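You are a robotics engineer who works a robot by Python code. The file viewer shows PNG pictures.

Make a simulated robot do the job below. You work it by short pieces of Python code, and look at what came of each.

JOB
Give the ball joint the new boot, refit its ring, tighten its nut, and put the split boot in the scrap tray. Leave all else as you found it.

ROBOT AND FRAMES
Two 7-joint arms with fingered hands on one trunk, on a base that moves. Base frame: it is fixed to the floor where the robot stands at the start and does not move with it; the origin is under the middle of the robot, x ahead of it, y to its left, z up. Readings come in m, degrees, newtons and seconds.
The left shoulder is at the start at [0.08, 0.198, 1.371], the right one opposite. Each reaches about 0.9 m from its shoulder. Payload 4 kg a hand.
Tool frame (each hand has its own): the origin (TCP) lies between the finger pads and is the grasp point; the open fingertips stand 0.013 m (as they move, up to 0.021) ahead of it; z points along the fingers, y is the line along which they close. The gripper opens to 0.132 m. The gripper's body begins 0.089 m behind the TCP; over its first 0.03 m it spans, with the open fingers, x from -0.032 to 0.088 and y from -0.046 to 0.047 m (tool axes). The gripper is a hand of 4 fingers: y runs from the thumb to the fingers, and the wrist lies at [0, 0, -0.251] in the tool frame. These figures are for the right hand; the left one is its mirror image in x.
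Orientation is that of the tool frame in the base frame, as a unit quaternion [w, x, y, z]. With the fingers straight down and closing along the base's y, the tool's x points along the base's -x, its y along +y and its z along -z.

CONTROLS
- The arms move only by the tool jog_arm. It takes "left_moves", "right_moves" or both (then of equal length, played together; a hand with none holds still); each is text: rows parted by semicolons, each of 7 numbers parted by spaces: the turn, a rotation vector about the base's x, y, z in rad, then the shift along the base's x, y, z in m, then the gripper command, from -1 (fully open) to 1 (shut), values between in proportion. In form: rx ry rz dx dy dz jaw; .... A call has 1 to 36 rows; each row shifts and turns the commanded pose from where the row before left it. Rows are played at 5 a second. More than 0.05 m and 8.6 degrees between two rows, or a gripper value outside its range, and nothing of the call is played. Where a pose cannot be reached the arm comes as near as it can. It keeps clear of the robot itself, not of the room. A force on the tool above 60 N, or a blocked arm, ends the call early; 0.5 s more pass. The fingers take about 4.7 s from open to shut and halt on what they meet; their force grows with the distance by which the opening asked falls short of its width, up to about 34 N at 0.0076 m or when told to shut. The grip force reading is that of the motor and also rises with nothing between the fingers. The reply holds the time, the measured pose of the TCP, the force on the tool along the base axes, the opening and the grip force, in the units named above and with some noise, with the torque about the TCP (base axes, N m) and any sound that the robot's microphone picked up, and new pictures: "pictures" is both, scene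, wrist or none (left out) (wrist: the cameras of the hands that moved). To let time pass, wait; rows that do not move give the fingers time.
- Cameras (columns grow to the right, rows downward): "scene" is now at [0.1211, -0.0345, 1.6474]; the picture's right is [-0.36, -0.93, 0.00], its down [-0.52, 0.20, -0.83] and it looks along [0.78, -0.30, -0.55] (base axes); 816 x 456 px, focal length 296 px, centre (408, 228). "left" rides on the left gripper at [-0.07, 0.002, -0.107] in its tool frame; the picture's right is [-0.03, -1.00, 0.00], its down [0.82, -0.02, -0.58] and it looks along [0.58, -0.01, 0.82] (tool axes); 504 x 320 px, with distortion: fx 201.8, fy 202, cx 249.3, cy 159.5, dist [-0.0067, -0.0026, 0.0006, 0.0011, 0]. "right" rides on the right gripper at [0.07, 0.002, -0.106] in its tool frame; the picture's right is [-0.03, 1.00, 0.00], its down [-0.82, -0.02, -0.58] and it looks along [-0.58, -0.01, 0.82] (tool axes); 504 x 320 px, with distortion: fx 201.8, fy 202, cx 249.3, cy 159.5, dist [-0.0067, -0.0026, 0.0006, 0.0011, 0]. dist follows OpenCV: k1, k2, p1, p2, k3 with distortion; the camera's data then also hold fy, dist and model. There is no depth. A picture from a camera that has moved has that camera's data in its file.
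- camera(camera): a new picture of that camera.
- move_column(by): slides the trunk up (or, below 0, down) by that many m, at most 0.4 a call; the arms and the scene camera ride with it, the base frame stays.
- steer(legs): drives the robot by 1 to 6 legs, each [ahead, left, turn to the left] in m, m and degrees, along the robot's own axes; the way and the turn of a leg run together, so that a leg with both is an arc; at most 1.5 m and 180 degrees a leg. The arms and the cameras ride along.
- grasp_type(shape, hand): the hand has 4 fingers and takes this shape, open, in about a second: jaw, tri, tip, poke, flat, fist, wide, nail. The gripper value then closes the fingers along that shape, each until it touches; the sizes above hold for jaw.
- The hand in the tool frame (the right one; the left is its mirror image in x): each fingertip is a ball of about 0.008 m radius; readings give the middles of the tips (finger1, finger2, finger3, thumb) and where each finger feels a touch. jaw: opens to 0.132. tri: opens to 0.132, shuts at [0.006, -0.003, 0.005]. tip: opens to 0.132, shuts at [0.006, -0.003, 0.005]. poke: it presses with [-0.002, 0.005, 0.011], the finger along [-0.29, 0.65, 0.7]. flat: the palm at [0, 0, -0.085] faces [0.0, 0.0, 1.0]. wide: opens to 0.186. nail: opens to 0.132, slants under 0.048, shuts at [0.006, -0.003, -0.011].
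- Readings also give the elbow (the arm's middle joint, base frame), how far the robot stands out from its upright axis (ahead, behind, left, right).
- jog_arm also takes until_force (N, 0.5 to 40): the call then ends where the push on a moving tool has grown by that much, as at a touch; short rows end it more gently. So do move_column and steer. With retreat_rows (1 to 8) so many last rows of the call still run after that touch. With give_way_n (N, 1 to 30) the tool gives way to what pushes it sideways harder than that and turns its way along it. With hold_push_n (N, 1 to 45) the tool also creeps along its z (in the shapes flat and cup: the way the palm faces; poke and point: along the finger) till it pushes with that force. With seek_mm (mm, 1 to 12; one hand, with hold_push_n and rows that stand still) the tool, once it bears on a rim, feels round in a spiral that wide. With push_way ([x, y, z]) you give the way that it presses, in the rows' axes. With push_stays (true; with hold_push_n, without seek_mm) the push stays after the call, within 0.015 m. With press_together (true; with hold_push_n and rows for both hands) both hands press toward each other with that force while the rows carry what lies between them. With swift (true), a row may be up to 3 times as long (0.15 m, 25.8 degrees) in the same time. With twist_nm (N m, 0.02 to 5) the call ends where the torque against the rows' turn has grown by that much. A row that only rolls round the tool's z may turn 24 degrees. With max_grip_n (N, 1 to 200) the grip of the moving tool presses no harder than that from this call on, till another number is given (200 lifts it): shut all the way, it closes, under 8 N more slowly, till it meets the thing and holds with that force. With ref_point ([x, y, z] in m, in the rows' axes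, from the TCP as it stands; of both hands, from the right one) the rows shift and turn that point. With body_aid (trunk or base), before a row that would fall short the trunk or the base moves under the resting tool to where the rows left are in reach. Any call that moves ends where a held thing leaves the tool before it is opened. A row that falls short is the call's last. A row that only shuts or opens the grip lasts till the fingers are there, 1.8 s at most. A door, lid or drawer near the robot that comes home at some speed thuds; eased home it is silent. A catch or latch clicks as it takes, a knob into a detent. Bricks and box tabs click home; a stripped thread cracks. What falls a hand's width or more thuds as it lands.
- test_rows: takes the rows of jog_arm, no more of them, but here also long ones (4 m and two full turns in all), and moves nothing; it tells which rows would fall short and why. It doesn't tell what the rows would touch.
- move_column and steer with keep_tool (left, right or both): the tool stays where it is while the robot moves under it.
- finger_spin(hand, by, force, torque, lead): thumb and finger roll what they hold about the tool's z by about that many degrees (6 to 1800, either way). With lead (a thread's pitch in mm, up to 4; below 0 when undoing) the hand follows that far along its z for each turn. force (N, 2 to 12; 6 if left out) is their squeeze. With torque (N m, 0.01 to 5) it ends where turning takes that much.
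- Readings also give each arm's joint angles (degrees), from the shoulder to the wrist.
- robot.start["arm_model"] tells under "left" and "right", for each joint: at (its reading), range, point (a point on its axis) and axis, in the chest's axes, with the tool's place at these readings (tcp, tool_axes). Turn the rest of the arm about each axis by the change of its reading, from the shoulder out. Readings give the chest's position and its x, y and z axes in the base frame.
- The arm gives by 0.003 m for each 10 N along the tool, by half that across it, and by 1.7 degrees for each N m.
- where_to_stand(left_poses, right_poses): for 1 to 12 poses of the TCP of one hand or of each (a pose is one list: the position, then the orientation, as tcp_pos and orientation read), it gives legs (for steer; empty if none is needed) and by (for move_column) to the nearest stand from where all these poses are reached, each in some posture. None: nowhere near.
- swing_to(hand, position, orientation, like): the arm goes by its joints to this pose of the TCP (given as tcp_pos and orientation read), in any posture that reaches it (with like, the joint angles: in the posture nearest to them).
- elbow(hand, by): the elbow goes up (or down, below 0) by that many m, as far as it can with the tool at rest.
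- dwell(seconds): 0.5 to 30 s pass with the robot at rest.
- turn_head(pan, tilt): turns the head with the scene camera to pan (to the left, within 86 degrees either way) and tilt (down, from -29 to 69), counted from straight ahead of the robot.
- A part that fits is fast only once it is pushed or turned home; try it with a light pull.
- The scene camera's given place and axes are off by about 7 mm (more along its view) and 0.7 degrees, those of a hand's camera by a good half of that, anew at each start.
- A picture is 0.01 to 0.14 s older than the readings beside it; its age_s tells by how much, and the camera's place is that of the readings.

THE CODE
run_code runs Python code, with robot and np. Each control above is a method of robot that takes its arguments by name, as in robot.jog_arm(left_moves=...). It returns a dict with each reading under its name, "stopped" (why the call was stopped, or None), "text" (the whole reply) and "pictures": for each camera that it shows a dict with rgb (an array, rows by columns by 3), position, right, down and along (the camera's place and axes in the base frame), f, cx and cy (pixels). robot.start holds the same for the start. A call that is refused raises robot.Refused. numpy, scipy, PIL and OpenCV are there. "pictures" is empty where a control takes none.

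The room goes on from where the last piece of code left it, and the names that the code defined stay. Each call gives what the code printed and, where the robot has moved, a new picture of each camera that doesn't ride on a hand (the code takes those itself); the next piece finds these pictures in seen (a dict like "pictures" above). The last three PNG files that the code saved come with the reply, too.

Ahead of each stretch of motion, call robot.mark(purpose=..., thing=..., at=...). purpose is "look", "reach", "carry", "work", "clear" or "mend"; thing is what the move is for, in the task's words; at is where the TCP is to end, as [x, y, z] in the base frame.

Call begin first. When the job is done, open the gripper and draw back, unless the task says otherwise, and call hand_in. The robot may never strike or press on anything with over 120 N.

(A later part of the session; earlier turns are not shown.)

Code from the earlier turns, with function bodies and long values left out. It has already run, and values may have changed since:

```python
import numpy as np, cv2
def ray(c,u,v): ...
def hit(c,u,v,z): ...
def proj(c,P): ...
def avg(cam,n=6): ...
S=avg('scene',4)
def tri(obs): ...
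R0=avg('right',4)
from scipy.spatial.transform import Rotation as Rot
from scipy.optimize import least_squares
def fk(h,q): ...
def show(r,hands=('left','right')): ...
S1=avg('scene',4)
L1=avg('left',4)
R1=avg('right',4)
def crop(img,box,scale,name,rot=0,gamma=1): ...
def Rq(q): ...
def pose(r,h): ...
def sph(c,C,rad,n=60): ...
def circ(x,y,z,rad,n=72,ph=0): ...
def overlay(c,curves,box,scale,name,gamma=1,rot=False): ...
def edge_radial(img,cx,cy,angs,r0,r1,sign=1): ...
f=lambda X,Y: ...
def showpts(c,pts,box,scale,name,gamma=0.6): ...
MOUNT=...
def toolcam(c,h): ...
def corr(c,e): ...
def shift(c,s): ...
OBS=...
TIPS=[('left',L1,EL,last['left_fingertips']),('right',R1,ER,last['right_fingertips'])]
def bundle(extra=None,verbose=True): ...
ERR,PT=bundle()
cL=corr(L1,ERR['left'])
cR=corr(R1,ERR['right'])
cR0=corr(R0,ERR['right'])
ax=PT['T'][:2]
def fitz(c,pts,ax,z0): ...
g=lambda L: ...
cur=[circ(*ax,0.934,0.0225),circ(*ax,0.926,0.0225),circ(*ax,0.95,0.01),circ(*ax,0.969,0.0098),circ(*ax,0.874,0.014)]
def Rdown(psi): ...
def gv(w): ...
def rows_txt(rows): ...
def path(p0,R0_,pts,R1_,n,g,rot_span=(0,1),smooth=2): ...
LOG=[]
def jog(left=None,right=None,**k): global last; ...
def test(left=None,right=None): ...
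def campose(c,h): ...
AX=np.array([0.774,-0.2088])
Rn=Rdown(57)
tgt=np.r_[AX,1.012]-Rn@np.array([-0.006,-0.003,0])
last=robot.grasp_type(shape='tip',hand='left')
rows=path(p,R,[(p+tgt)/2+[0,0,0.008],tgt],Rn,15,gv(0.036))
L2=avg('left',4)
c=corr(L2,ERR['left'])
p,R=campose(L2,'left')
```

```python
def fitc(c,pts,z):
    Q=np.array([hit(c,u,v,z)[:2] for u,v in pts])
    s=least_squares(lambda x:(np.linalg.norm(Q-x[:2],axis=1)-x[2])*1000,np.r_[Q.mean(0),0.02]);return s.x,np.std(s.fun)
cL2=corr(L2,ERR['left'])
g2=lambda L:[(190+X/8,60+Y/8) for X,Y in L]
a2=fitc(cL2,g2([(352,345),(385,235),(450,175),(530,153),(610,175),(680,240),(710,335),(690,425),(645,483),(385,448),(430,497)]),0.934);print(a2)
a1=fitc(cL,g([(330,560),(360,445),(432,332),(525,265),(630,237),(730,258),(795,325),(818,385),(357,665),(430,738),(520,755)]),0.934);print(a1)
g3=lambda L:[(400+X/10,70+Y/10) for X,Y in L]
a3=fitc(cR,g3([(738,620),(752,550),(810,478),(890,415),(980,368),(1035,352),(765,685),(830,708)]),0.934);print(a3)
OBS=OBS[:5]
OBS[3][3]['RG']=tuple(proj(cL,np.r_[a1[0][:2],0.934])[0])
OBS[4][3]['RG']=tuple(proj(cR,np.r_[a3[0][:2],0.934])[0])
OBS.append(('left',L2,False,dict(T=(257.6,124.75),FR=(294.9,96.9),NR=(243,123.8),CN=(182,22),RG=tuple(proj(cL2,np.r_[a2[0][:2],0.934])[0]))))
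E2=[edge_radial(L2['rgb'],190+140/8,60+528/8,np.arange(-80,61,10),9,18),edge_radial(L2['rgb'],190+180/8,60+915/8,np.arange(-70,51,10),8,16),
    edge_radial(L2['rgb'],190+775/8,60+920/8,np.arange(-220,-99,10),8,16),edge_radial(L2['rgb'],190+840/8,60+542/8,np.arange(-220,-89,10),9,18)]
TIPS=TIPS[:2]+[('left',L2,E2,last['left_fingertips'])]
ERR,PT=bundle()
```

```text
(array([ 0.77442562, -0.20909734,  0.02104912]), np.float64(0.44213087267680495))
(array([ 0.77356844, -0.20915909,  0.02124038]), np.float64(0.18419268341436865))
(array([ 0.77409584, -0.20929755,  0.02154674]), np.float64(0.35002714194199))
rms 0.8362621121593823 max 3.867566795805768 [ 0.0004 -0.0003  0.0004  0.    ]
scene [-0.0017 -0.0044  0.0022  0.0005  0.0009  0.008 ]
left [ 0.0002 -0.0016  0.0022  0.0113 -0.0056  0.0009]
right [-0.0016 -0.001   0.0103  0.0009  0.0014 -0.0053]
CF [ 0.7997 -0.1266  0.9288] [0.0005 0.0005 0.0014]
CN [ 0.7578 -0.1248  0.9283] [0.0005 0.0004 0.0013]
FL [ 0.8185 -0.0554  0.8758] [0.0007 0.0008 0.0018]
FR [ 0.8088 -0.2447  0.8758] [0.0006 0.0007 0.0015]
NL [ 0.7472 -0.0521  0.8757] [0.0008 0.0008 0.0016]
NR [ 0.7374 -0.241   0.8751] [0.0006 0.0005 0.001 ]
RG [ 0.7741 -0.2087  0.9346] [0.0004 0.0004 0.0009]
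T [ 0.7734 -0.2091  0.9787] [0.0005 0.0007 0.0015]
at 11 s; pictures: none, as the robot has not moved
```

```python
AX=np.array([0.7738,-0.2088])
PIN=np.array([-0.018,0,0.005])
tgt=np.r_[AX,0.9695]-Rn@PIN
p=(campose(L2,'left')[0]+pose(last,'left')[0])/2;R=pose(last,'left')[1]
robot.mark(purpose="reach",thing="nut",at=tgt.tolist())
jog(left=path(p,R,[tgt+[0,0,0.02],tgt],Rn,6,gv(0.026)))
L3=avg('left',4);print(tgt,campose(L3,'left')[0])
def view(C,h,curves=(),box=(190,80,320,210),scale=8,name='b.png',tips=True,gamma=1):
    c=corr(C,ERR[h]);p,R=campose(C,h)
    overlay(c,list(curves)+([sph(c,p+R@np.array(t),0.008) for t in last[h+'_fingertips']] if tips else []),box,scale,name,gamma)
view(L3,'left',[circ(*AX,0.98,0.004),circ(*AX,0.9346,0.0225),circ(*AX,0.971,0.0098)])
```

```text
clock: 12.1
left_tcp_pos: [0.7636, -0.2231, 0.9755]
left_orientation: [-0.002, -0.48, 0.877, 0.0]
left_force: [0.0, -0.3, -0.4]
left_ft_torque: [0.02, 0.02, -0.02]
left_opening: 0.0252
left_gripper_force: 0.0
left_shape: tip
left_fingertips: [[-0.0177, 0.0217, 0.005], [0.0176, 0.0208, 0.0049], [0.0183, -0.0214, 0.0066], [-0.0183, -0.0207, 0.0064]]
left_joint angles: [-30.4, -15.9, 57.1, 69.3, 124.0, 143.0, -30.3]
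left joints allow a turn about the tool's z of: [150.0, -220.0]
trunk travel left (down, up): [-0.828, 0.012]
robot x, y, heading: [0.3975, -0.0264, -27.8]
chest position: [0.3979, -0.0271, 1.4195]
[ 0.7639965  -0.22389607  0.9745    ] [ 0.76407042 -0.22312406  0.97574536]
at 12 s; pictures: scene, b.png
```

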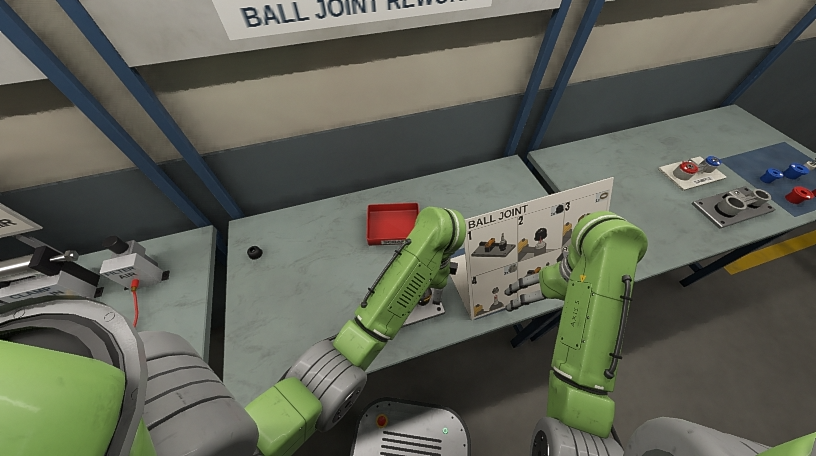

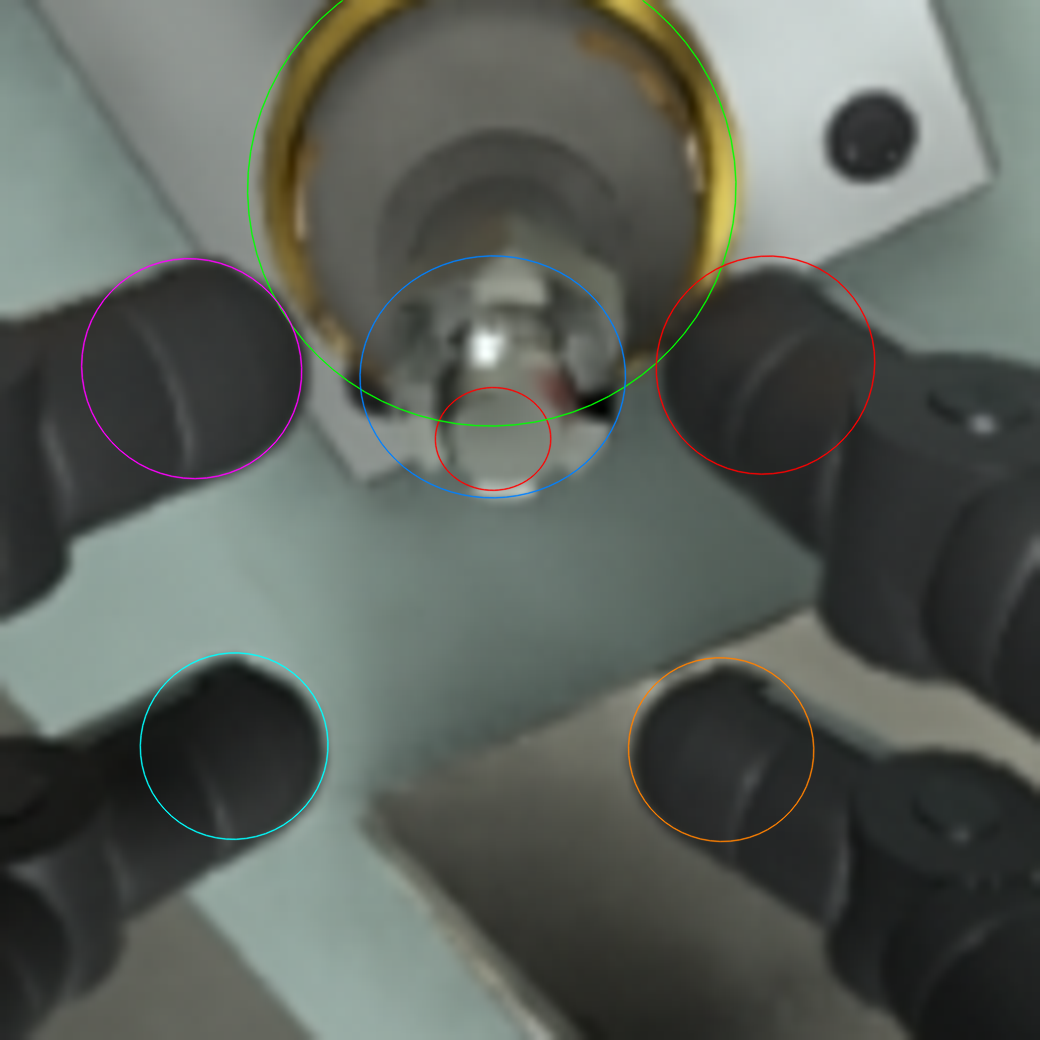

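```python
robot.mark(purpose="work",thing="nut",at=(tgt+[0,0,0.015]).tolist())
d=Rn@np.array([0,-0.0013,0.0005])
jog(left=[[0,0,0,*d,gv(0.022)],[0,0,0,0,0,0,gv(0.0145)]])
L4=avg('left',3);crop(L4['rgb'],(190,80,320,210),8,'a.png')
last=robot.finger_spin(hand='left',by=-90,force=10,lead=-1.5);show(last,['left'])
L5=avg('left',3);crop(L5['rgb'],(190,80,320,210),8,'b.png')
```

```text
clock: 13.4
left_tcp_pos: [0.7655, -0.224, 0.9729]
left_orientation: [-0.002, -0.48, 0.877, -0.001]
left_force: [0.7, -0.2, 0.4]
left_ft_torque: [-0.03, 0.0, 0.03]
left_opening: 0.0161
left_gripper_force: 12.4
left_shape: tip
left_fingertips: [[-0.0179, 0.0145, 0.0032], [0.0178, 0.0067, 0.0004], [0.018, -0.0051, 0.0007], [-0.0175, -0.0141, 0.0048]]
left_touch: [[-0.0175, 0.0078, 0.0036], -, -, [-0.0188, -0.008, 0.0045]]
left_joint angles: [-30.3, -15.7, 56.6, 69.4, 124.5, 142.4, -30.1]
left joints allow a turn about the tool's z of: [150.0, -220.0]
trunk travel left (down, up): [-0.828, 0.012]
robot x, y, heading: [0.3975, -0.0264, -27.8]
chest position: [0.3983, -0.0273, 1.4195]
clock: 24.9
left_tcp_pos: [0.7777, -0.2164, 0.9777]
left_orientation: [0.001, 0.955, -0.295, 0.0]
left_force: [0.0, -0.3, 0.1]
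left_mean force: [-1.29, 0.8, 0.62]
left_ft_torque: [0.02, 0.0, 0.03]
left_opening: 0.0241
left_gripper_force: 0.1
left_shape: tip
left_fingertips: [[-0.0183, 0.0193, 0.0047], [0.0176, 0.0206, 0.0051], [0.0175, -0.0199, 0.0058], [-0.0181, -0.0195, 0.0043]]
left_joint angles: [-28.3, -6.6, 39.7, 83.2, 112.2, 156.9, 44.2]
the right upper arm leant on something, up to 14 N
trunk travel left (down, up): [-0.828, 0.012]
robot x, y, heading: [0.3976, -0.0265, -27.8]
chest position: [0.3968, -0.0265, 1.4155]
fingers rolled: -90.0
strokes: 3
at 25 s; pictures: scene, a.png, b.png
```

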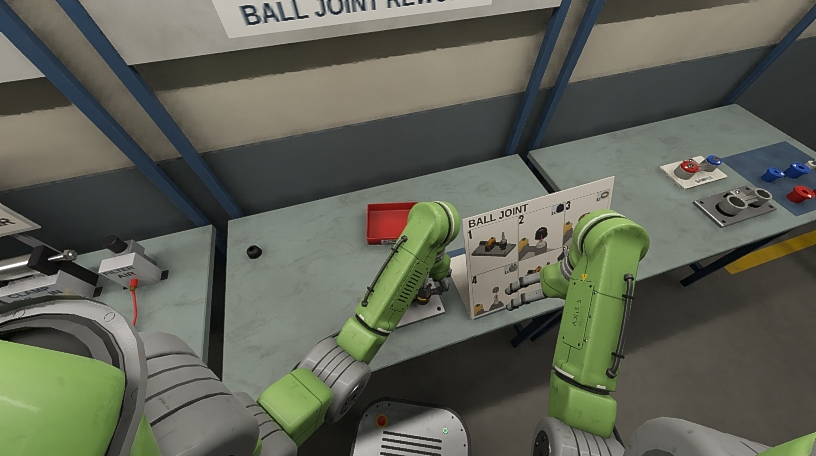

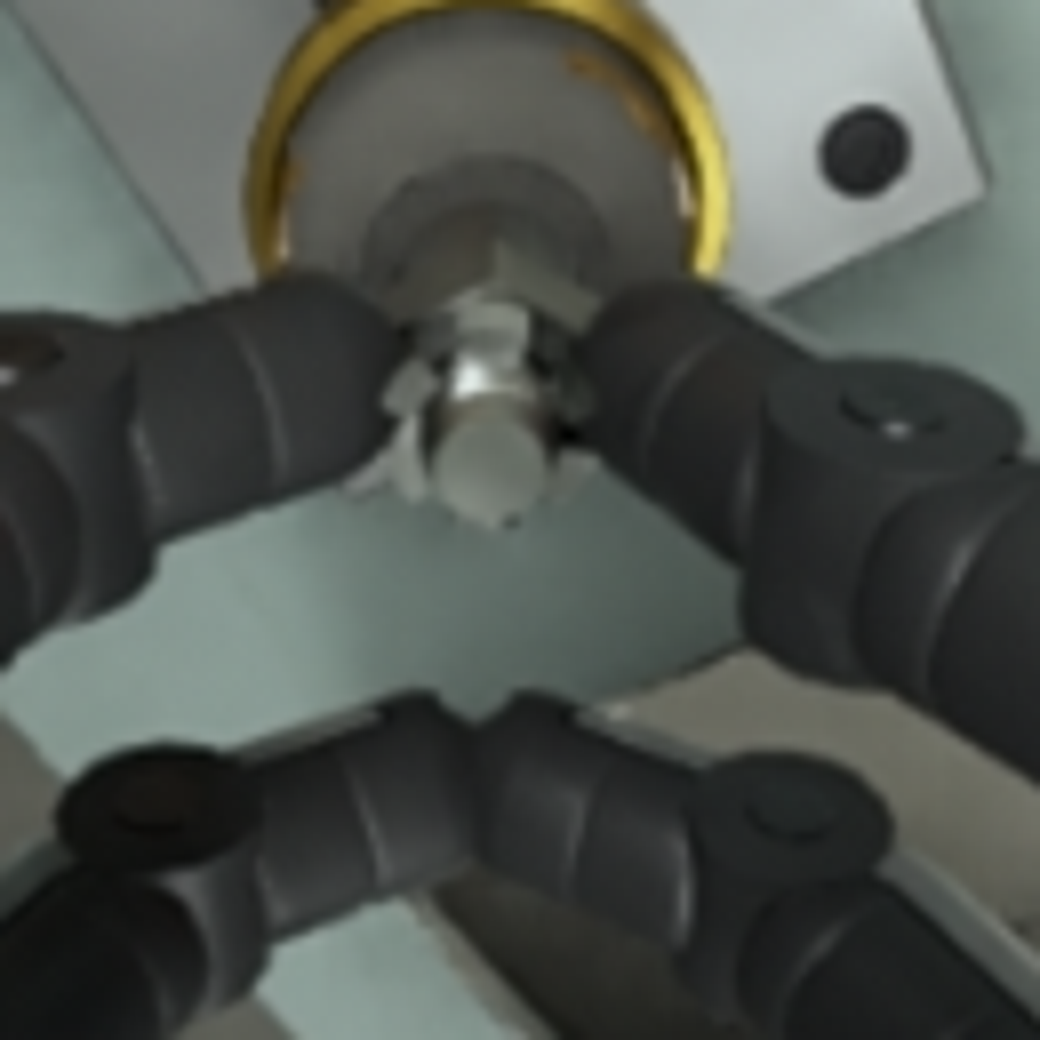

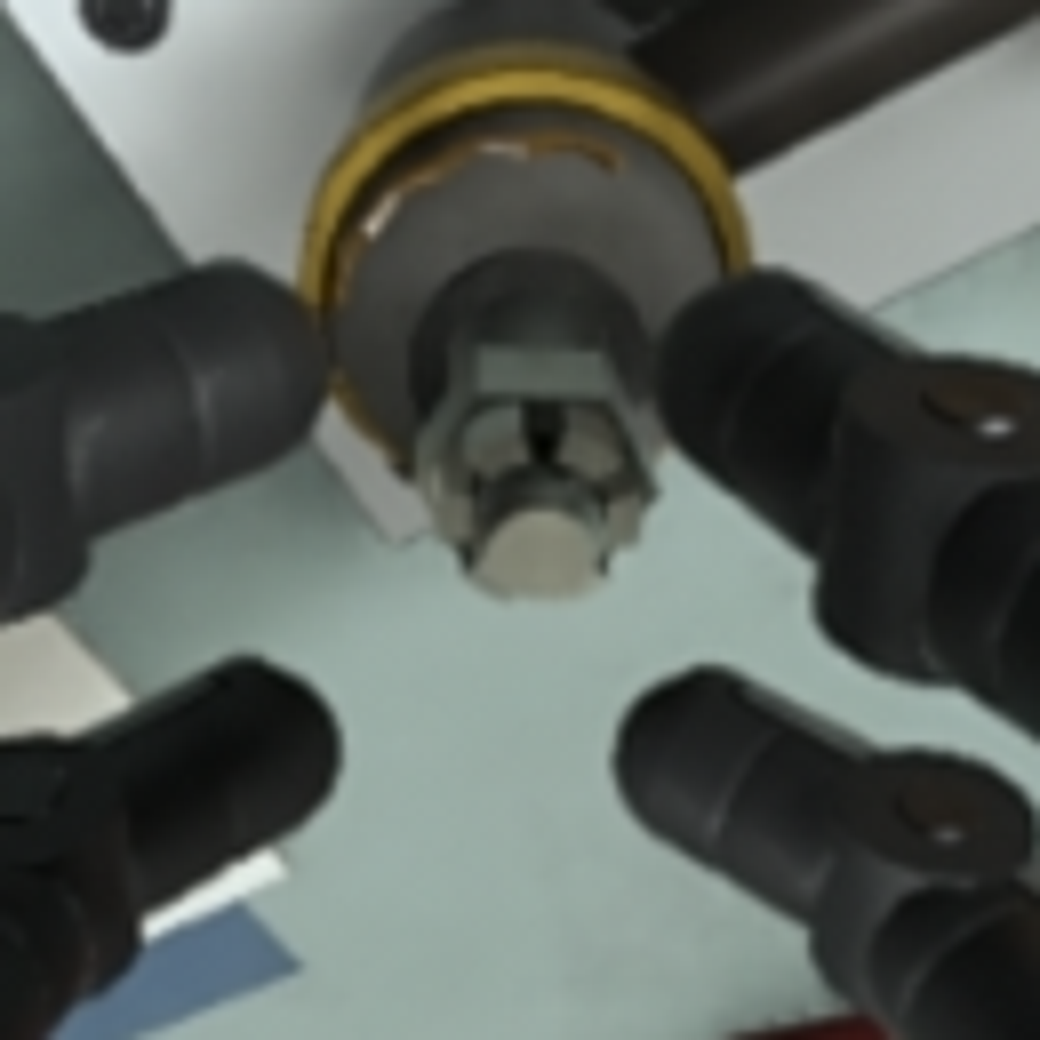

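```python
print(last['text']);print(last['stopped'])
print(LOG[-1]['text'])
for C in (L4,L5):
    p,R=campose(C,'left');print(p,R.T@(np.r_[AX,0.97]-p))
view(L5,'left',[circ(*AX,0.98,0.004),circ(*AX,0.9346,0.0225),circ(*AX,0.971,0.0098,6,np.radians(-1))],tips=False)
view(L4,'left',[circ(*AX,0.98,0.004),circ(*AX,0.9346,0.0225),circ(*AX,0.971,0.0098,6,np.radians(-1))],tips=False,name='a.png')
R2=avg('right',2);crop(R2['rgb'],(0,0,504,320),2.5,'c.png')
```

```text
clock: 24.9
left_tcp_pos: [0.7777, -0.2164, 0.9777]
left_orientation: [0.001, 0.955, -0.295, 0.0]
left_force: [0.0, -0.3, 0.1]
left_mean force: [-1.29, 0.8, 0.62]
left_ft_torque: [0.02, 0.0, 0.03]
left_opening: 0.0241
left_gripper_force: 0.1
left_shape: tip
left_fingertips: [[-0.0183, 0.0193, 0.0047], [0.0176, 0.0206, 0.0051], [0.0175, -0.0199, 0.0058], [-0.0181, -0.0195, 0.0043]]
left_joint angles: [-28.3, -6.6, 39.7, 83.2, 112.2, 156.9, 44.2]
left_elbow: [0.6169, 0.0266, 1.1267]
right_tcp_pos: [0.6188, -0.4273, 1.0382]
right_orientation: [0.0, 0.241, 0.971, 0.001]
right_force: [1.1, 1.0, -0.8]
right_mean force: [-0.24, -0.01, -0.03]
right_ft_torque: [0.0, 0.05, -0.03]
right_opening: 0.1319
right_gripper_force: 0.0
right_shape: jaw
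right_fingertips: [[0.0182, 0.0742, 0.0054], [-0.0172, 0.0739, 0.0046], [-0.0181, -0.074, 0.0044], [0.0184, -0.0735, 0.0051]]
right_joint angles: [9.7, -41.0, 79.2, 79.7, 106.7, 162.9, 7.0]
right_elbow: [0.3911, -0.2507, 1.1801]
the right upper arm leant on something, up to 14 N
trunk travel left (down, up): [-0.828, 0.012]
robot x, y, heading: [0.3976, -0.0265, -27.8]
stands out: [0.487, 0.275, 0.289, 0.333]
chest position: [0.3968, -0.0265, 1.4155]
chest axes: [[0.8827, -0.47, -0.0011], [0.47, 0.8827, 0.0005], [0.0007, -0.001, 1.0]]
head pan, tilt: [8.0, 55.0]
fingers rolled: -90.0
strokes: 3
None
clock: 13.4
left_tcp_pos: [0.7655, -0.224, 0.9729]
left_orientation: [-0.002, -0.48, 0.877, -0.001]
left_force: [0.7, -0.2, 0.4]
left_ft_torque: [-0.03, 0.0, 0.03]
left_opening: 0.0161
left_gripper_force: 12.4
left_shape: tip
left_fingertips: [[-0.0179, 0.0145, 0.0032], [0.0178, 0.0067, 0.0004], [0.018, -0.0051, 0.0007], [-0.0175, -0.0141, 0.0048]]
left_touch: [[-0.0175, 0.0078, 0.0036], -, -, [-0.0188, -0.008, 0.0045]]
left_joint angles: [-30.3, -15.7, 56.6, 69.4, 124.5, 142.4, -30.1]
left_elbow: [0.6086, 0.0284, 1.1552]
right_tcp_pos: [0.6189, -0.4273, 1.0377]
right_orientation: [-0.001, 0.241, 0.971, 0.0]
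right_force: [0.2, 0.1, -0.3]
right_ft_torque: [0.01, 0.0, 0.02]
right_opening: 0.1319
right_gripper_force: 0.0
right_shape: jaw
right_fingertips: [[0.0182, 0.0742, 0.0054], [-0.0172, 0.0739, 0.0046], [-0.0181, -0.074, 0.0044], [0.0184, -0.0735, 0.0051]]
right_joint angles: [9.7, -40.0, 77.0, 80.9, 106.2, 163.5, 6.5]
right_elbow: [0.3944, -0.2512, 1.1779]
left joints allow a turn about the tool's z of: [150.0, -220.0]
trunk travel left (down, up): [-0.828, 0.012]
robot x, y, heading: [0.3975, -0.0264, -27.8]
stands out: [0.479, 0.275, 0.299, 0.333]
chest position: [0.3983, -0.0273, 1.4195]
chest axes: [[0.8827, -0.47, -0.0016], [0.47, 0.8827, 0.0005], [0.0012, -0.0012, 1.0]]
head pan, tilt: [8.0, 55.0]
[ 0.76398268 -0.22349378  0.97328033] [-0.01768191 -0.0003136   0.00320924]
[ 0.77740971 -0.2159741   0.97814011] [-0.00703058 -0.00388532  0.00813845]
at 25 s; pictures: b.png, a.png, c.png
```

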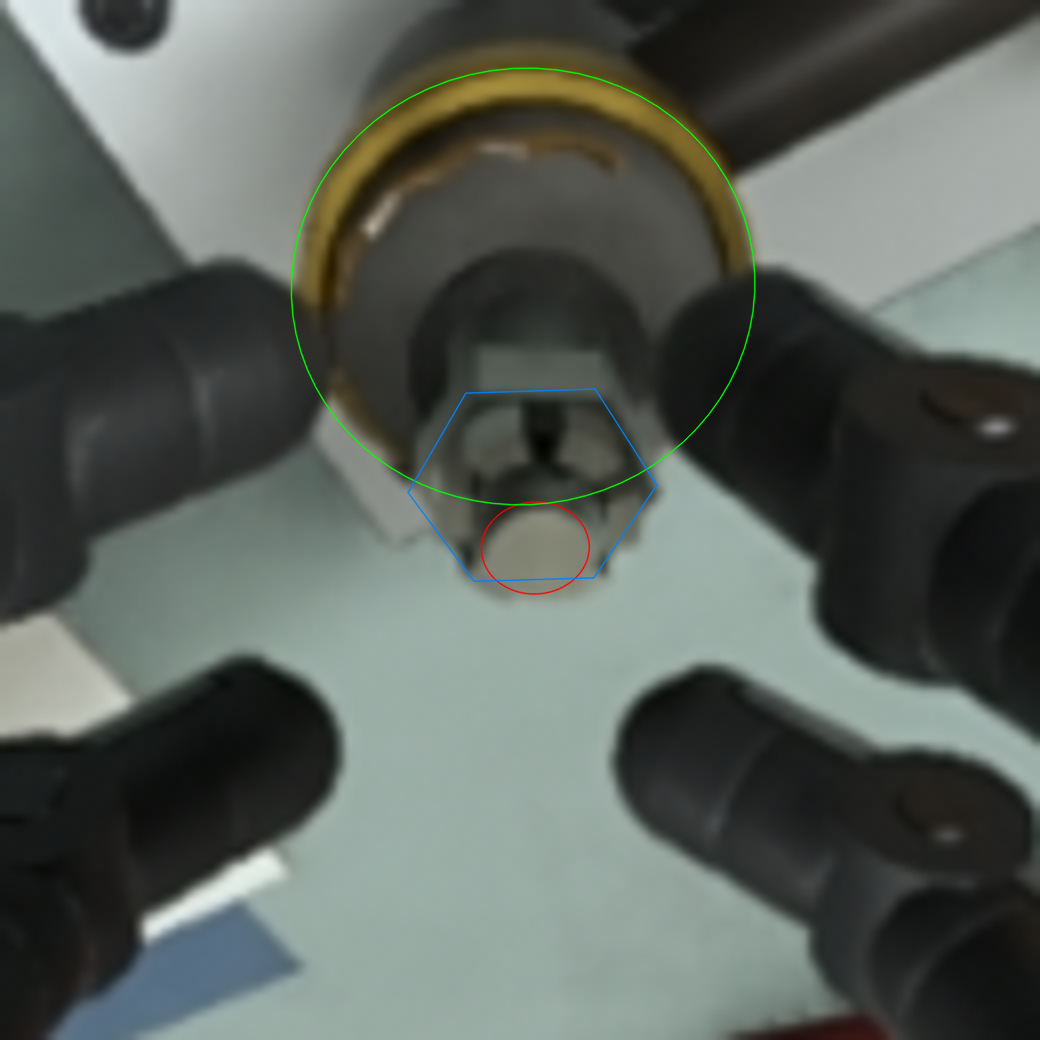

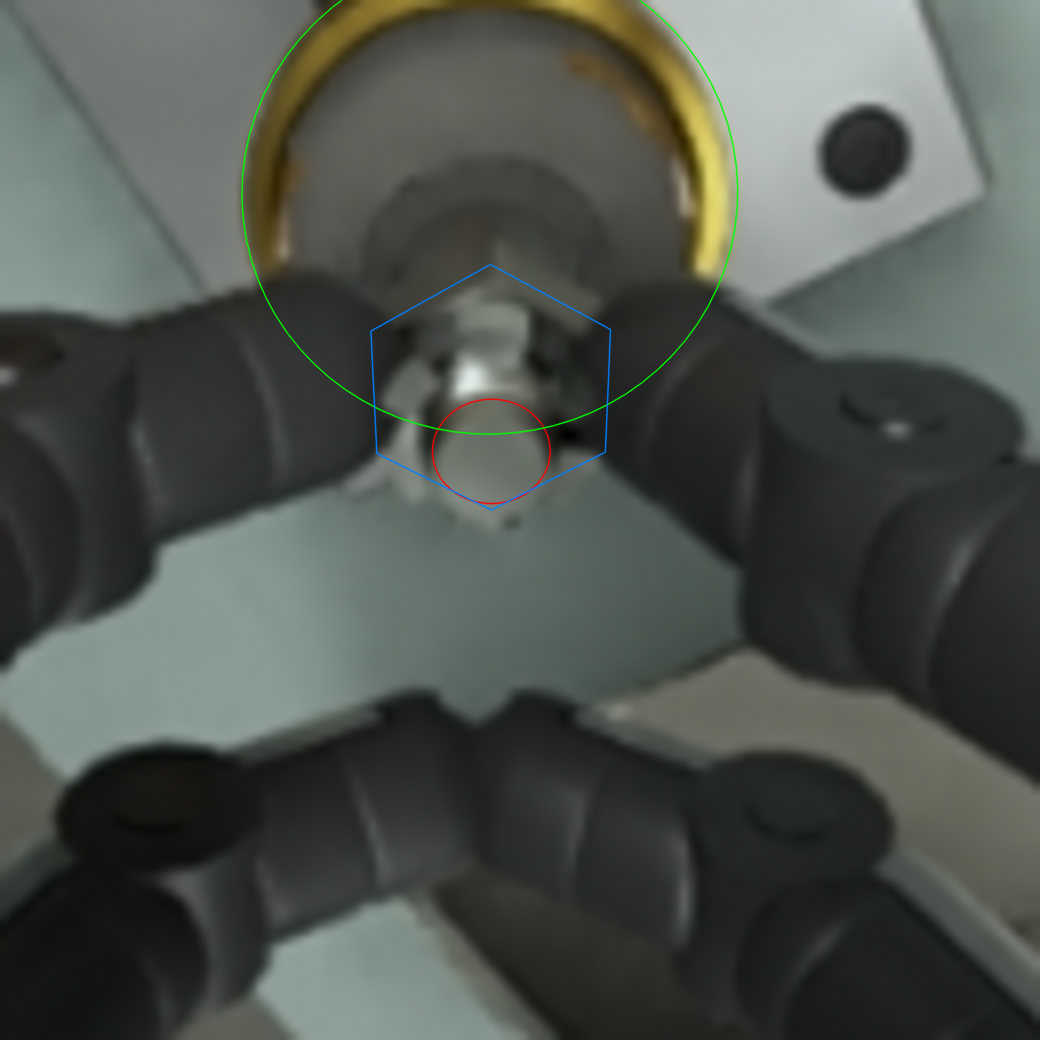

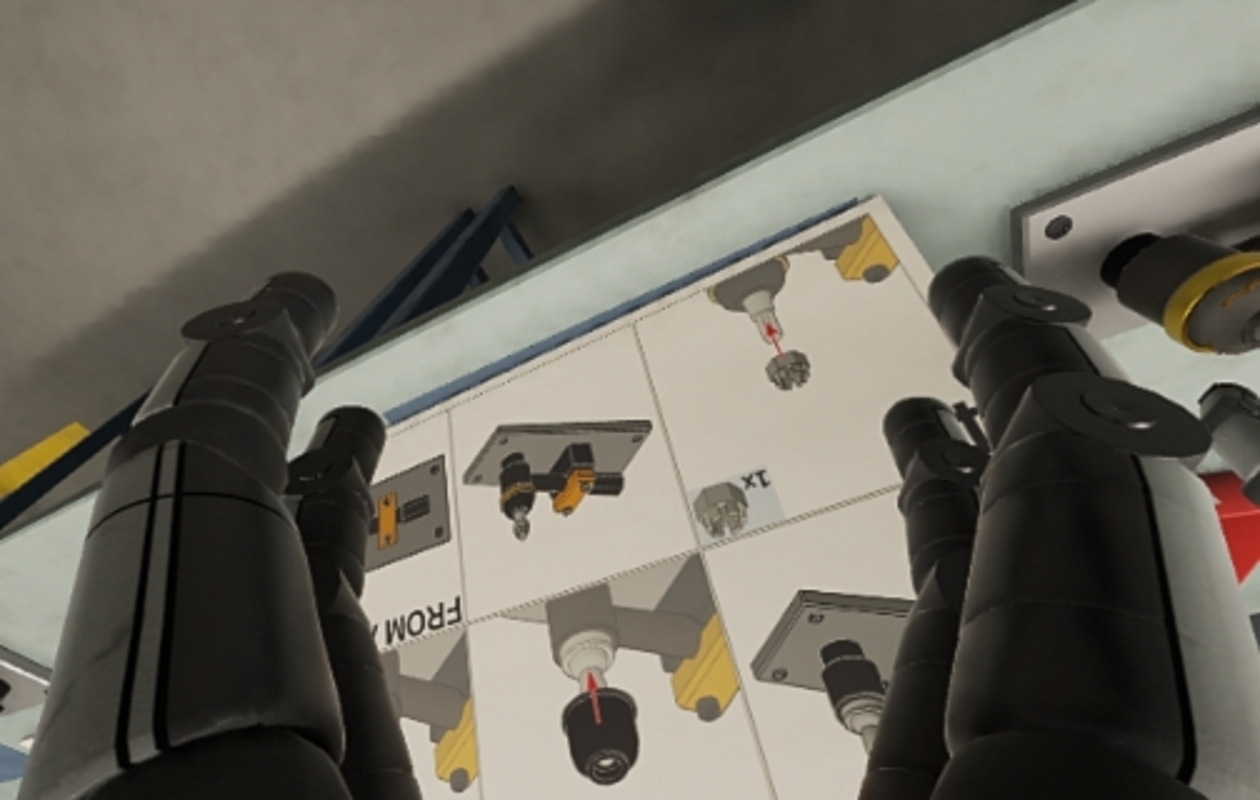

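```python
cL2=corr(L2,ERR['left']);cS=corr(S1,ERR['scene']);cR=corr(R1,ERR['right']);cS0=corr(S,ERR['scene']);cL=corr(L1,ERR['left'])
print('card foot',tri([(cL2,240,172.8),(cR,350.5,78.5),(cS,350+612/5,190+648/5)]))
print('card top',tri([(cS0,400+84/7,200+230/7),(cS,350+562/5,190+152/5)]),hit(cS,350+562/5,190+152/5,1.12))
o,d=ray(cL2,322,276)
for z in (1.0,1.03,1.05): print(hit(cL2,322,276,z))
print('card back',tri([(cL2,362,116),(cS,350+470/5,190+355/5)]))
def yaw(R): return np.degrees(np.arctan2(-R[1,0],-R[0,0]))
def spin_rows(total,g,dz=0,vmax=20,head=(6,13),tail=(13,6)):
    s=np.sign(total);mid=abs(total)-sum(head)-sum(tail);n=int(np.ceil(mid/vmax))
    a=list(head)+[mid/n]*n+list(tail)
    return [[0,0,s*np.radians(x),0,0,dz*x/abs(total),g] for x in a]
p,R=campose(L5,'left');print(yaw(R))
rows=spin_rows(-61-yaw(R),gv(0.027),head=(2,5,8,14))
d=np.r_[AX,0.9695]-(p+R@PIN);print(d)
for i,w in enumerate((0.3,0.4,0.3)): rows[i][3:6]=list(d*w)
pr,Rr=pose(last,'right')
rr=path(pr,Rr,[[0.632,-0.40,1.02]],Rr,len(rows),gv(0.07))
for rws in (rows,spin_rows(-200,0.5,dz=0.001)):
  try: print(robot.test_rows(left_moves=rows_txt(rws),ref_point=(R@PIN).tolist())['text'])
  except Exception as e: print('E',e)
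```

```text
card foot (array([ 0.6826, -0.3161,  0.8612]), array([0.0015, 0.0011, 0.0023]))
card top (array([ 0.8289, -0.3172,  1.1301]), array([0.0001, 0.0001])) [ 0.83509976 -0.32211352  1.12      ]
[ 0.74537423 -0.40132281  1.        ]
[ 0.76021462 -0.33685623  1.03      ]
[ 0.77010821 -0.29387852  1.05      ]
card back (array([ 0.875 , -0.3215,  0.8591]), array([0.0004, 0.0004]))
145.6816730966052
[ 0.01125284 -0.00297497 -0.00363002]
every row is in reach
left fingertips at the last pose, as now bent (base frame): [[0.791, -0.201, 0.969], [0.775, -0.169, 0.969], [0.74, -0.189, 0.969], [0.757, -0.22, 0.969]]
every row is in reach
left fingertips at the last pose, as now bent (base frame): [[0.779, -0.196, 0.973], [0.759, -0.166, 0.974], [0.726, -0.19, 0.973], [0.747, -0.219, 0.973]]
at 25 s; pictures: scene
```

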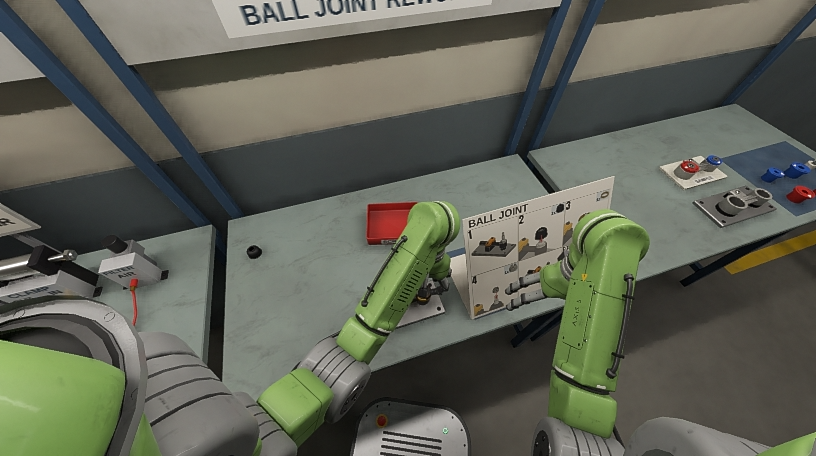

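```python
def pin_rows(p,R,centers,yaws,gs,pin=PIN):
    rows=[];y0=yaw(R)
    for c_,y_,g_ in zip(centers,yaws,gs):
        Rk=Rdown(y_);pk=np.array(c_)-Rk@pin
        rows.append([0,0,np.radians((y_-y0+180)%360-180),*(pk-p),g_]);p=pk;y0=y_
    return rows
p,R=campose(L5,'left');p=(p+pose(last,'left')[0])/2;R=Rdown(yaw(R));c0=p+R@PIN;c1=np.r_[AX,0.969]
ws=[0.15,0.5,0.85,1,1];ys=[144,138,131,124,119]
rows=pin_rows(p,R,[c0+(c1-c0)*w for w in ws],ys,[gv(0.028)]*5)
pr,Rr=pose(last,'right')
rr=path(pr,Rr,[[0.634,-0.405,1.02]],Rr,5,-1)
robot.mark(purpose="mend",thing="nut",at=(c1-Rdown(119)@PIN).tolist())
jog(left=rows,right=rr)
L6=avg('left',3)
def toolview(C,h,curves=(),box=(190,80,320,210),scale=8,name='b.png',tips=True,gamma=1):
    c=corr(toolcam(C,h),ERR[h])
    overlay(c,list(curves)+([sph(c,np.array(t),0.008) for t in last[h+'_fingertips']] if tips else []),box,scale,name,gamma)
p,R=campose(L6,'left');print(p+R@PIN, pose(last,'left')[0]+R@PIN)
def nutcurves(z): return [circ(-0.018,0,z-0.9805,0.004),circ(-0.018,0,z-0.9346,0.0225)]
toolview(L6,'left',nutcurves(p[2]),tips=False)
```

```text
clock: 25.4
left_tcp_pos: [0.7779, -0.2165, 0.9774]
left_orientation: [0.001, 0.955, -0.295, 0.0]
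left_force: [-0.7, 0.3, 0.1]
left_ft_torque: [0.0, 0.0, 0.0]
left_opening: 0.0279
left_gripper_force: 0.1
left_shape: tip
left_fingertips: [[-0.0182, 0.0222, 0.0051], [0.0178, 0.0202, 0.005], [0.0176, -0.0219, 0.0057], [-0.0184, -0.0225, 0.005]]
left_joint angles: [-28.3, -6.6, 39.6, 83.2, 112.3, 156.9, 44.2]
right_tcp_pos: [0.619, -0.4274, 1.0377]
right_orientation: [-0.001, 0.241, 0.971, 0.001]
right_force: [-0.2, 0.0, -0.2]
right_ft_torque: [0.03, 0.0, 0.01]
right_opening: 0.1319
right_gripper_force: 0.0
right_shape: jaw
right_fingertips: [[0.0182, 0.0742, 0.0054], [-0.0172, 0.0739, 0.0046], [-0.0181, -0.074, 0.0044], [0.0184, -0.0735, 0.0051]]
right_joint angles: [9.7, -41.0, 79.1, 79.7, 106.7, 162.9, 7.1]
left joints allow a turn about the tool's z of: [240.0, -130.0]
right joints allow a turn about the tool's z of: [160.0, 0.0]
the right upper arm leant on something, up to 12 N
trunk travel left (down, up): [-0.825, 0.015]
robot x, y, heading: [0.3975, -0.0264, -27.8]
chest position: [0.3972, -0.0267, 1.4156]
stops so far: 1
stopped in row 1 (right hand): the arm was blocked (upper arm on the robot's body); the commanded pose is now the measured one
[ 0.76276409 -0.20590662  0.97279298] [ 0.76303881 -0.20634261  0.97240275]
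at 25 s; pictures: scene, b.png
```

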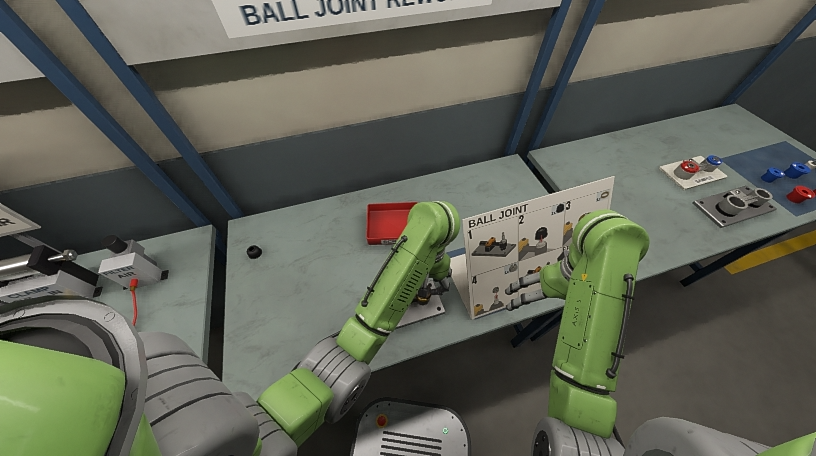

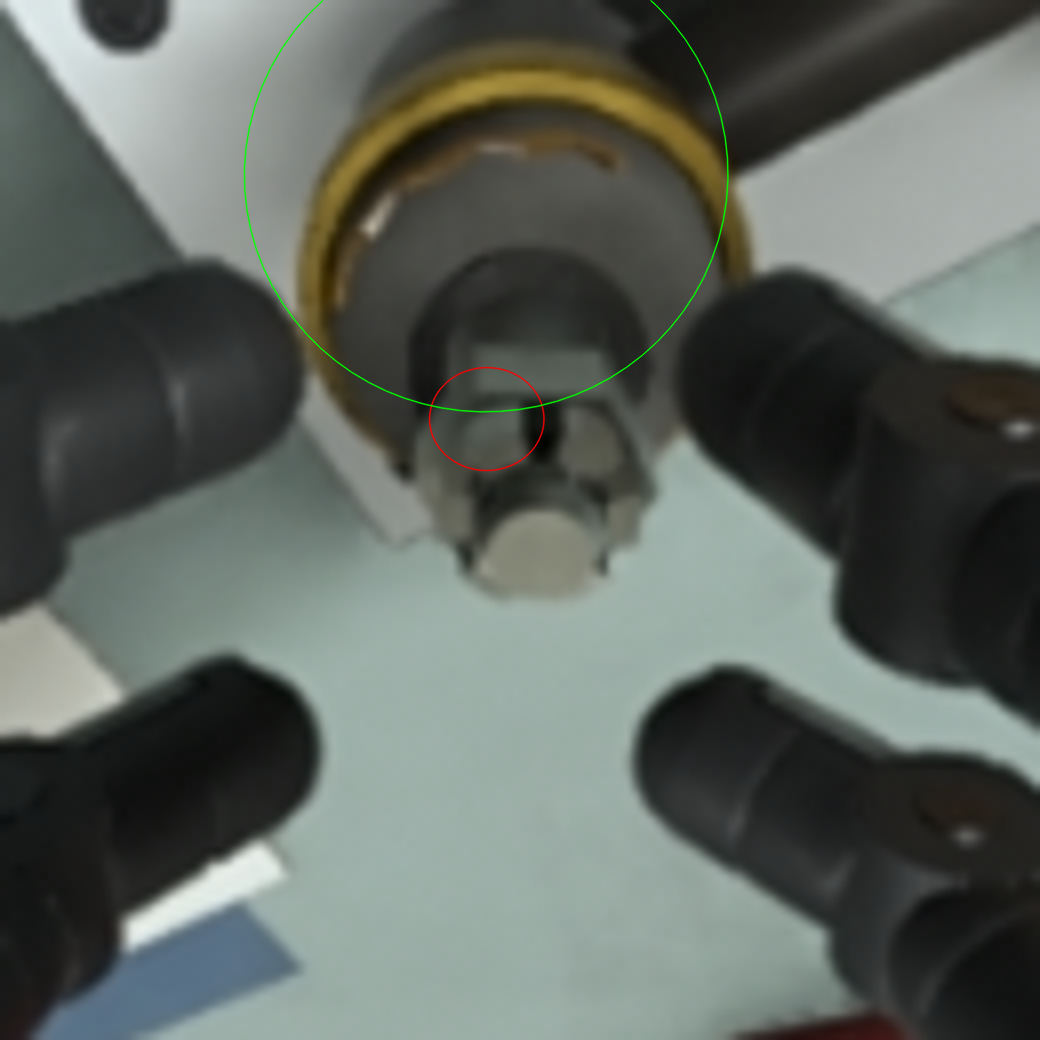

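```python
pr,Rr=pose(last,'right')
rr=[[0,0,0,0.012,0.010,-0.012,-1],[0,0,0,0.008,0.010,-0.008,-1],[0,0,0,0.003,0.004,-0.003,-1]]
test(right=rr)
robot.mark(purpose="mend",thing="right arm, off the trunk",at=(pr+[0.023,0.024,-0.023]).tolist())
jog(right=rr)
```

```text
TEST every row is in reach
right fingertips at the last pose, as now bent (base frame): [[0.661, -0.329, 1.01], [0.692, -0.346, 1.01], [0.623, -0.477, 1.01], [0.591, -0.46, 1.01]]
clock: 27.0
right_tcp_pos: [0.6406, -0.4042, 1.0144]
right_orientation: [-0.001, 0.241, 0.971, 0.0]
right_force: [-0.2, -0.3, -0.1]
right_ft_torque: [0.03, 0.0, 0.01]
right_opening: 0.1319
right_gripper_force: 0.0
right_shape: jaw
right_fingertips: [[0.0182, 0.0742, 0.0054], [-0.0172, 0.0739, 0.0046], [-0.0181, -0.074, 0.0044], [0.0184, -0.0735, 0.0051]]
right_joint angles: [3.9, -39.1, 74.9, 79.2, 115.0, 153.7, 21.2]
right joints allow a turn about the tool's z of: [160.0, -200.0]
the right upper arm leant on something, up to 12 N
trunk travel left (down, up): [-0.825, 0.015]
robot x, y, heading: [0.3975, -0.0264, -27.8]
chest position: [0.3978, -0.0276, 1.4149]
stops so far: 1
at 27 s; pictures: scene
```

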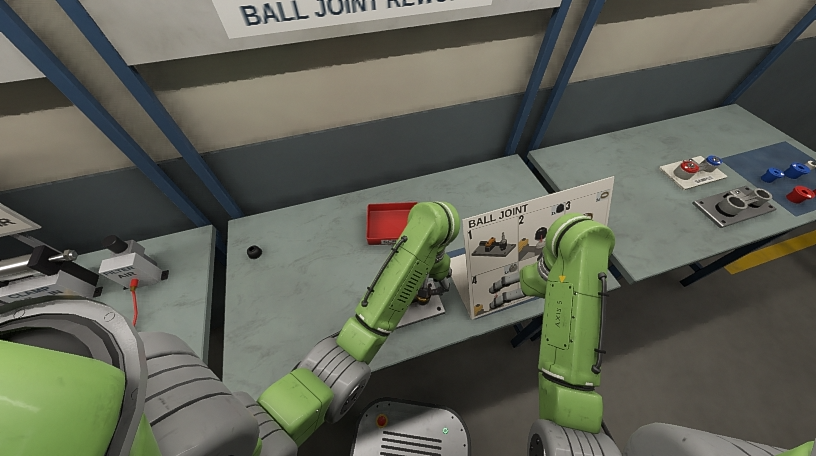

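```python
L6=avg('left',1)
p,R=campose(L6,'left');p=(p+pose(last,'left')[0])/2;R=Rdown(yaw(R));c0=p+R@PIN;c1=np.r_[AX+[0.0003,0.0002],0.969]
rows=pin_rows(p,R,[c0+(c1-c0)*w for w in ws],ys,[gv(0.028)]*5)
robot.mark(purpose="mend",thing="nut",at=(c1-Rdown(119)@PIN).tolist())
jog(left=rows)
L6=avg('left',3)
p,R=campose(L6,'left');print(p+R@PIN, pose(last,'left')[0]+R@PIN)
toolview(L6,'left',nutcurves(p[2]),tips=False)
R2=avg('right',2);crop(R2['rgb'],(0,0,504,320),2.5,'c.png')
```

```text
clock: 28.5
left_tcp_pos: [0.7824, -0.2269, 0.9751]
left_orientation: [0.003, 0.862, -0.507, -0.001]
left_force: [0.1, -0.4, 0.2]
left_ft_torque: [-0.01, 0.01, -0.01]
left_opening: 0.0276
left_gripper_force: 0.0
left_shape: tip
left_fingertips: [[-0.0182, 0.0222, 0.0051], [0.018, 0.0217, 0.0046], [0.0176, -0.0219, 0.0057], [-0.0184, -0.0225, 0.005]]
left_joint angles: [-28.3, -6.8, 43.0, 77.4, 118.6, 149.8, 23.8]
left joints allow a turn about the tool's z of: [210.0, -160.0]
trunk travel left (down, up): [-0.825, 0.015]
robot x, y, heading: [0.3975, -0.0264, -27.8]
chest position: [0.3978, -0.0272, 1.4197]
stops so far: 1
[ 0.77275721 -0.21016847  0.96957998] [ 0.77365306 -0.21117767  0.97007015]
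at 28 s; pictures: scene, b.png, c.png
```

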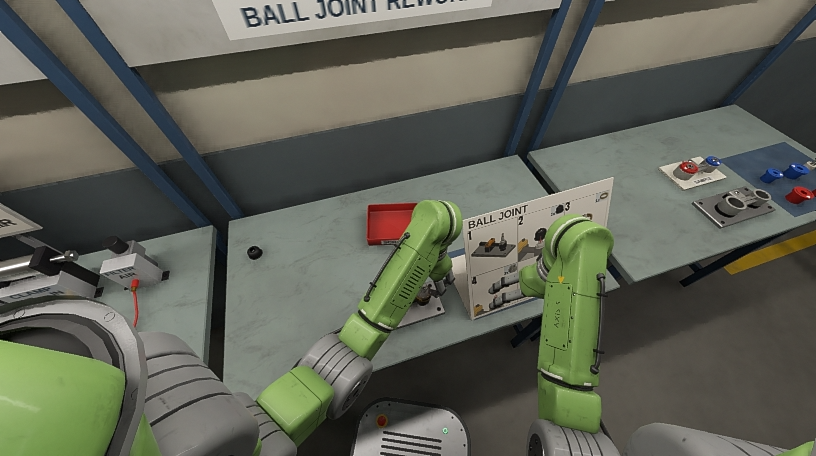

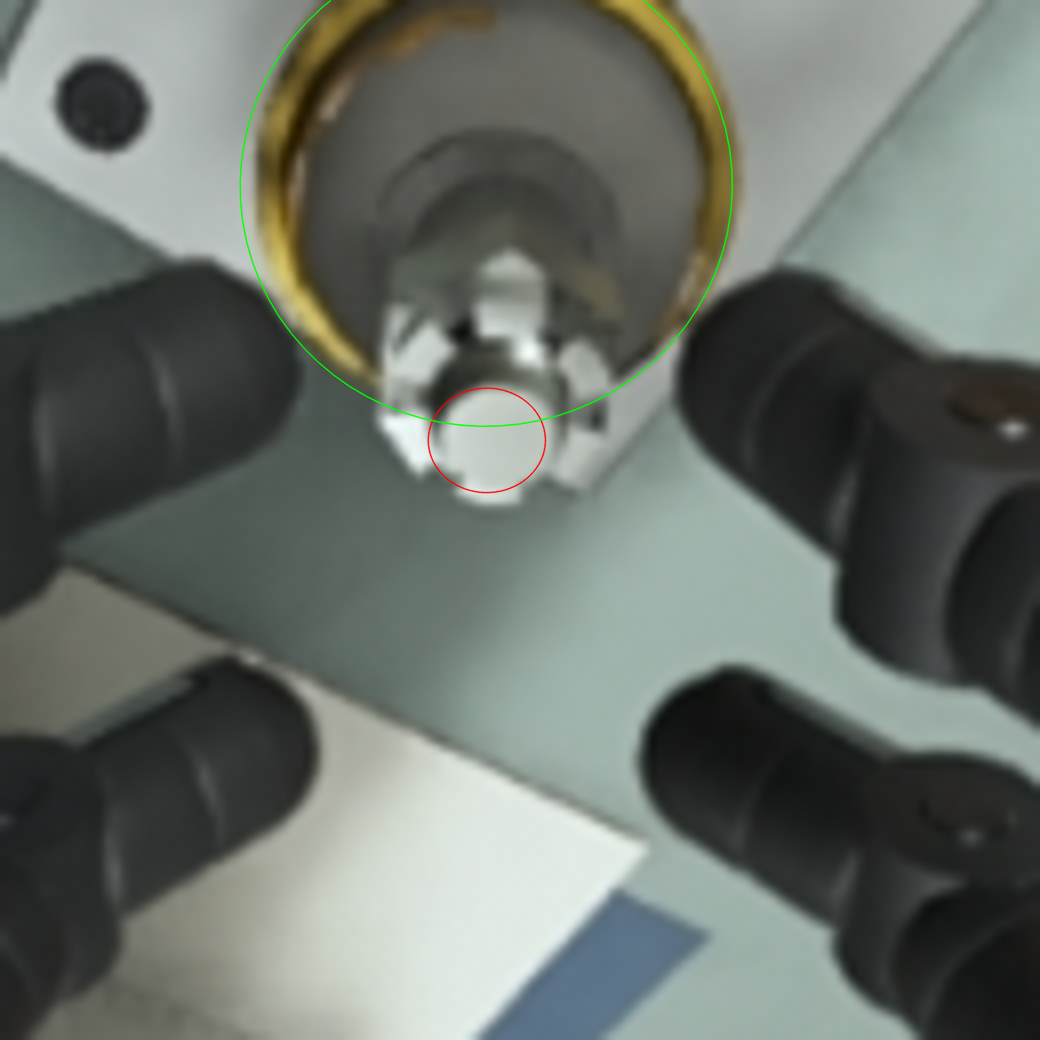

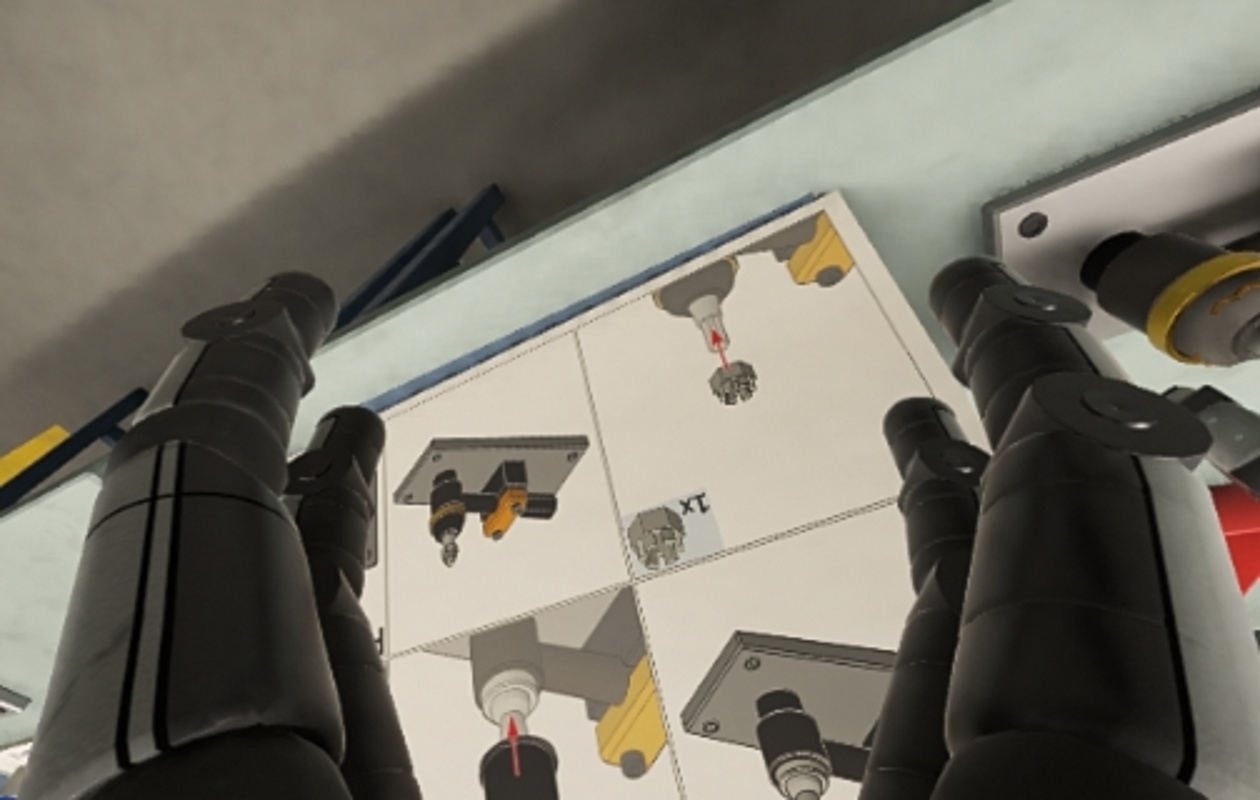

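```python
robot.mark(purpose="work",thing="nut",at=(c1-Rdown(239)@PIN).tolist())
R=Rdown(119);d=R@np.array([0,-0.0007,0.0005])
jog(left=[[0,0,0,*d,gv(0.022)],[0,0,0,0,0,0,1]],max_grip_n=22)
A=avg('left',2);toolview(A,'left',nutcurves(campose(A,'left')[0][2]),tips=False,name='a.png')
rows=[[0,0,np.radians(a),0,0,0,1] for a in (3,6,8,10,12,12,9)]
jog(left=rows,ref_point=(R@PIN).tolist())
B=avg('left',2);toolview(B,'left',nutcurves(campose(B,'left')[0][2]),tips=False,name='b.png')
for C in (A,B):
    p,R=campose(C,'left');print(p+R@PIN,yaw(R))
```

```text
clock: 30.9
left_tcp_pos: [0.7833, -0.2266, 0.974]
left_orientation: [0.003, 0.862, -0.507, -0.001]
left_force: [-0.6, 0.4, 0.8]
left_ft_torque: [-0.03, -0.05, 0.01]
left_opening: 0.0103
left_gripper_force: 23.0
left_shape: tip
left_fingertips: [[-0.0187, 0.0124, 0.0037], [0.017, 0.0041, 0.0036], [0.0182, -0.0051, 0.0047], [-0.0186, -0.0134, 0.0039]]
left_touch: [[-0.0175, 0.008, 0.004], -, -, [-0.0188, -0.009, 0.0038]]
left_joint angles: [-28.2, -6.9, 42.7, 77.7, 118.9, 149.5, 24.1]
left joints allow a turn about the tool's z of: [210.0, -160.0]
trunk travel left (down, up): [-0.825, 0.015]
robot x, y, heading: [0.3975, -0.0264, -27.8]
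chest position: [0.3978, -0.0272, 1.4197]
stops so far: 1
Traceback (most recent call last):
  File "code22", line 7, in <module>
    jog(left=rows,ref_point=(R@PIN).tolist())
    ~~~^^^^^^^^^^^^^^^^^^^^^^^^^^^^^^^^^^^^^^
  File "code12", line 27, in jog
    last=robot.jog_arm(**a,**k);LOG.append(last)
Refused: row 4 steps farther than a row can; nothing moved
at 31 s; pictures: scene, a.png
```

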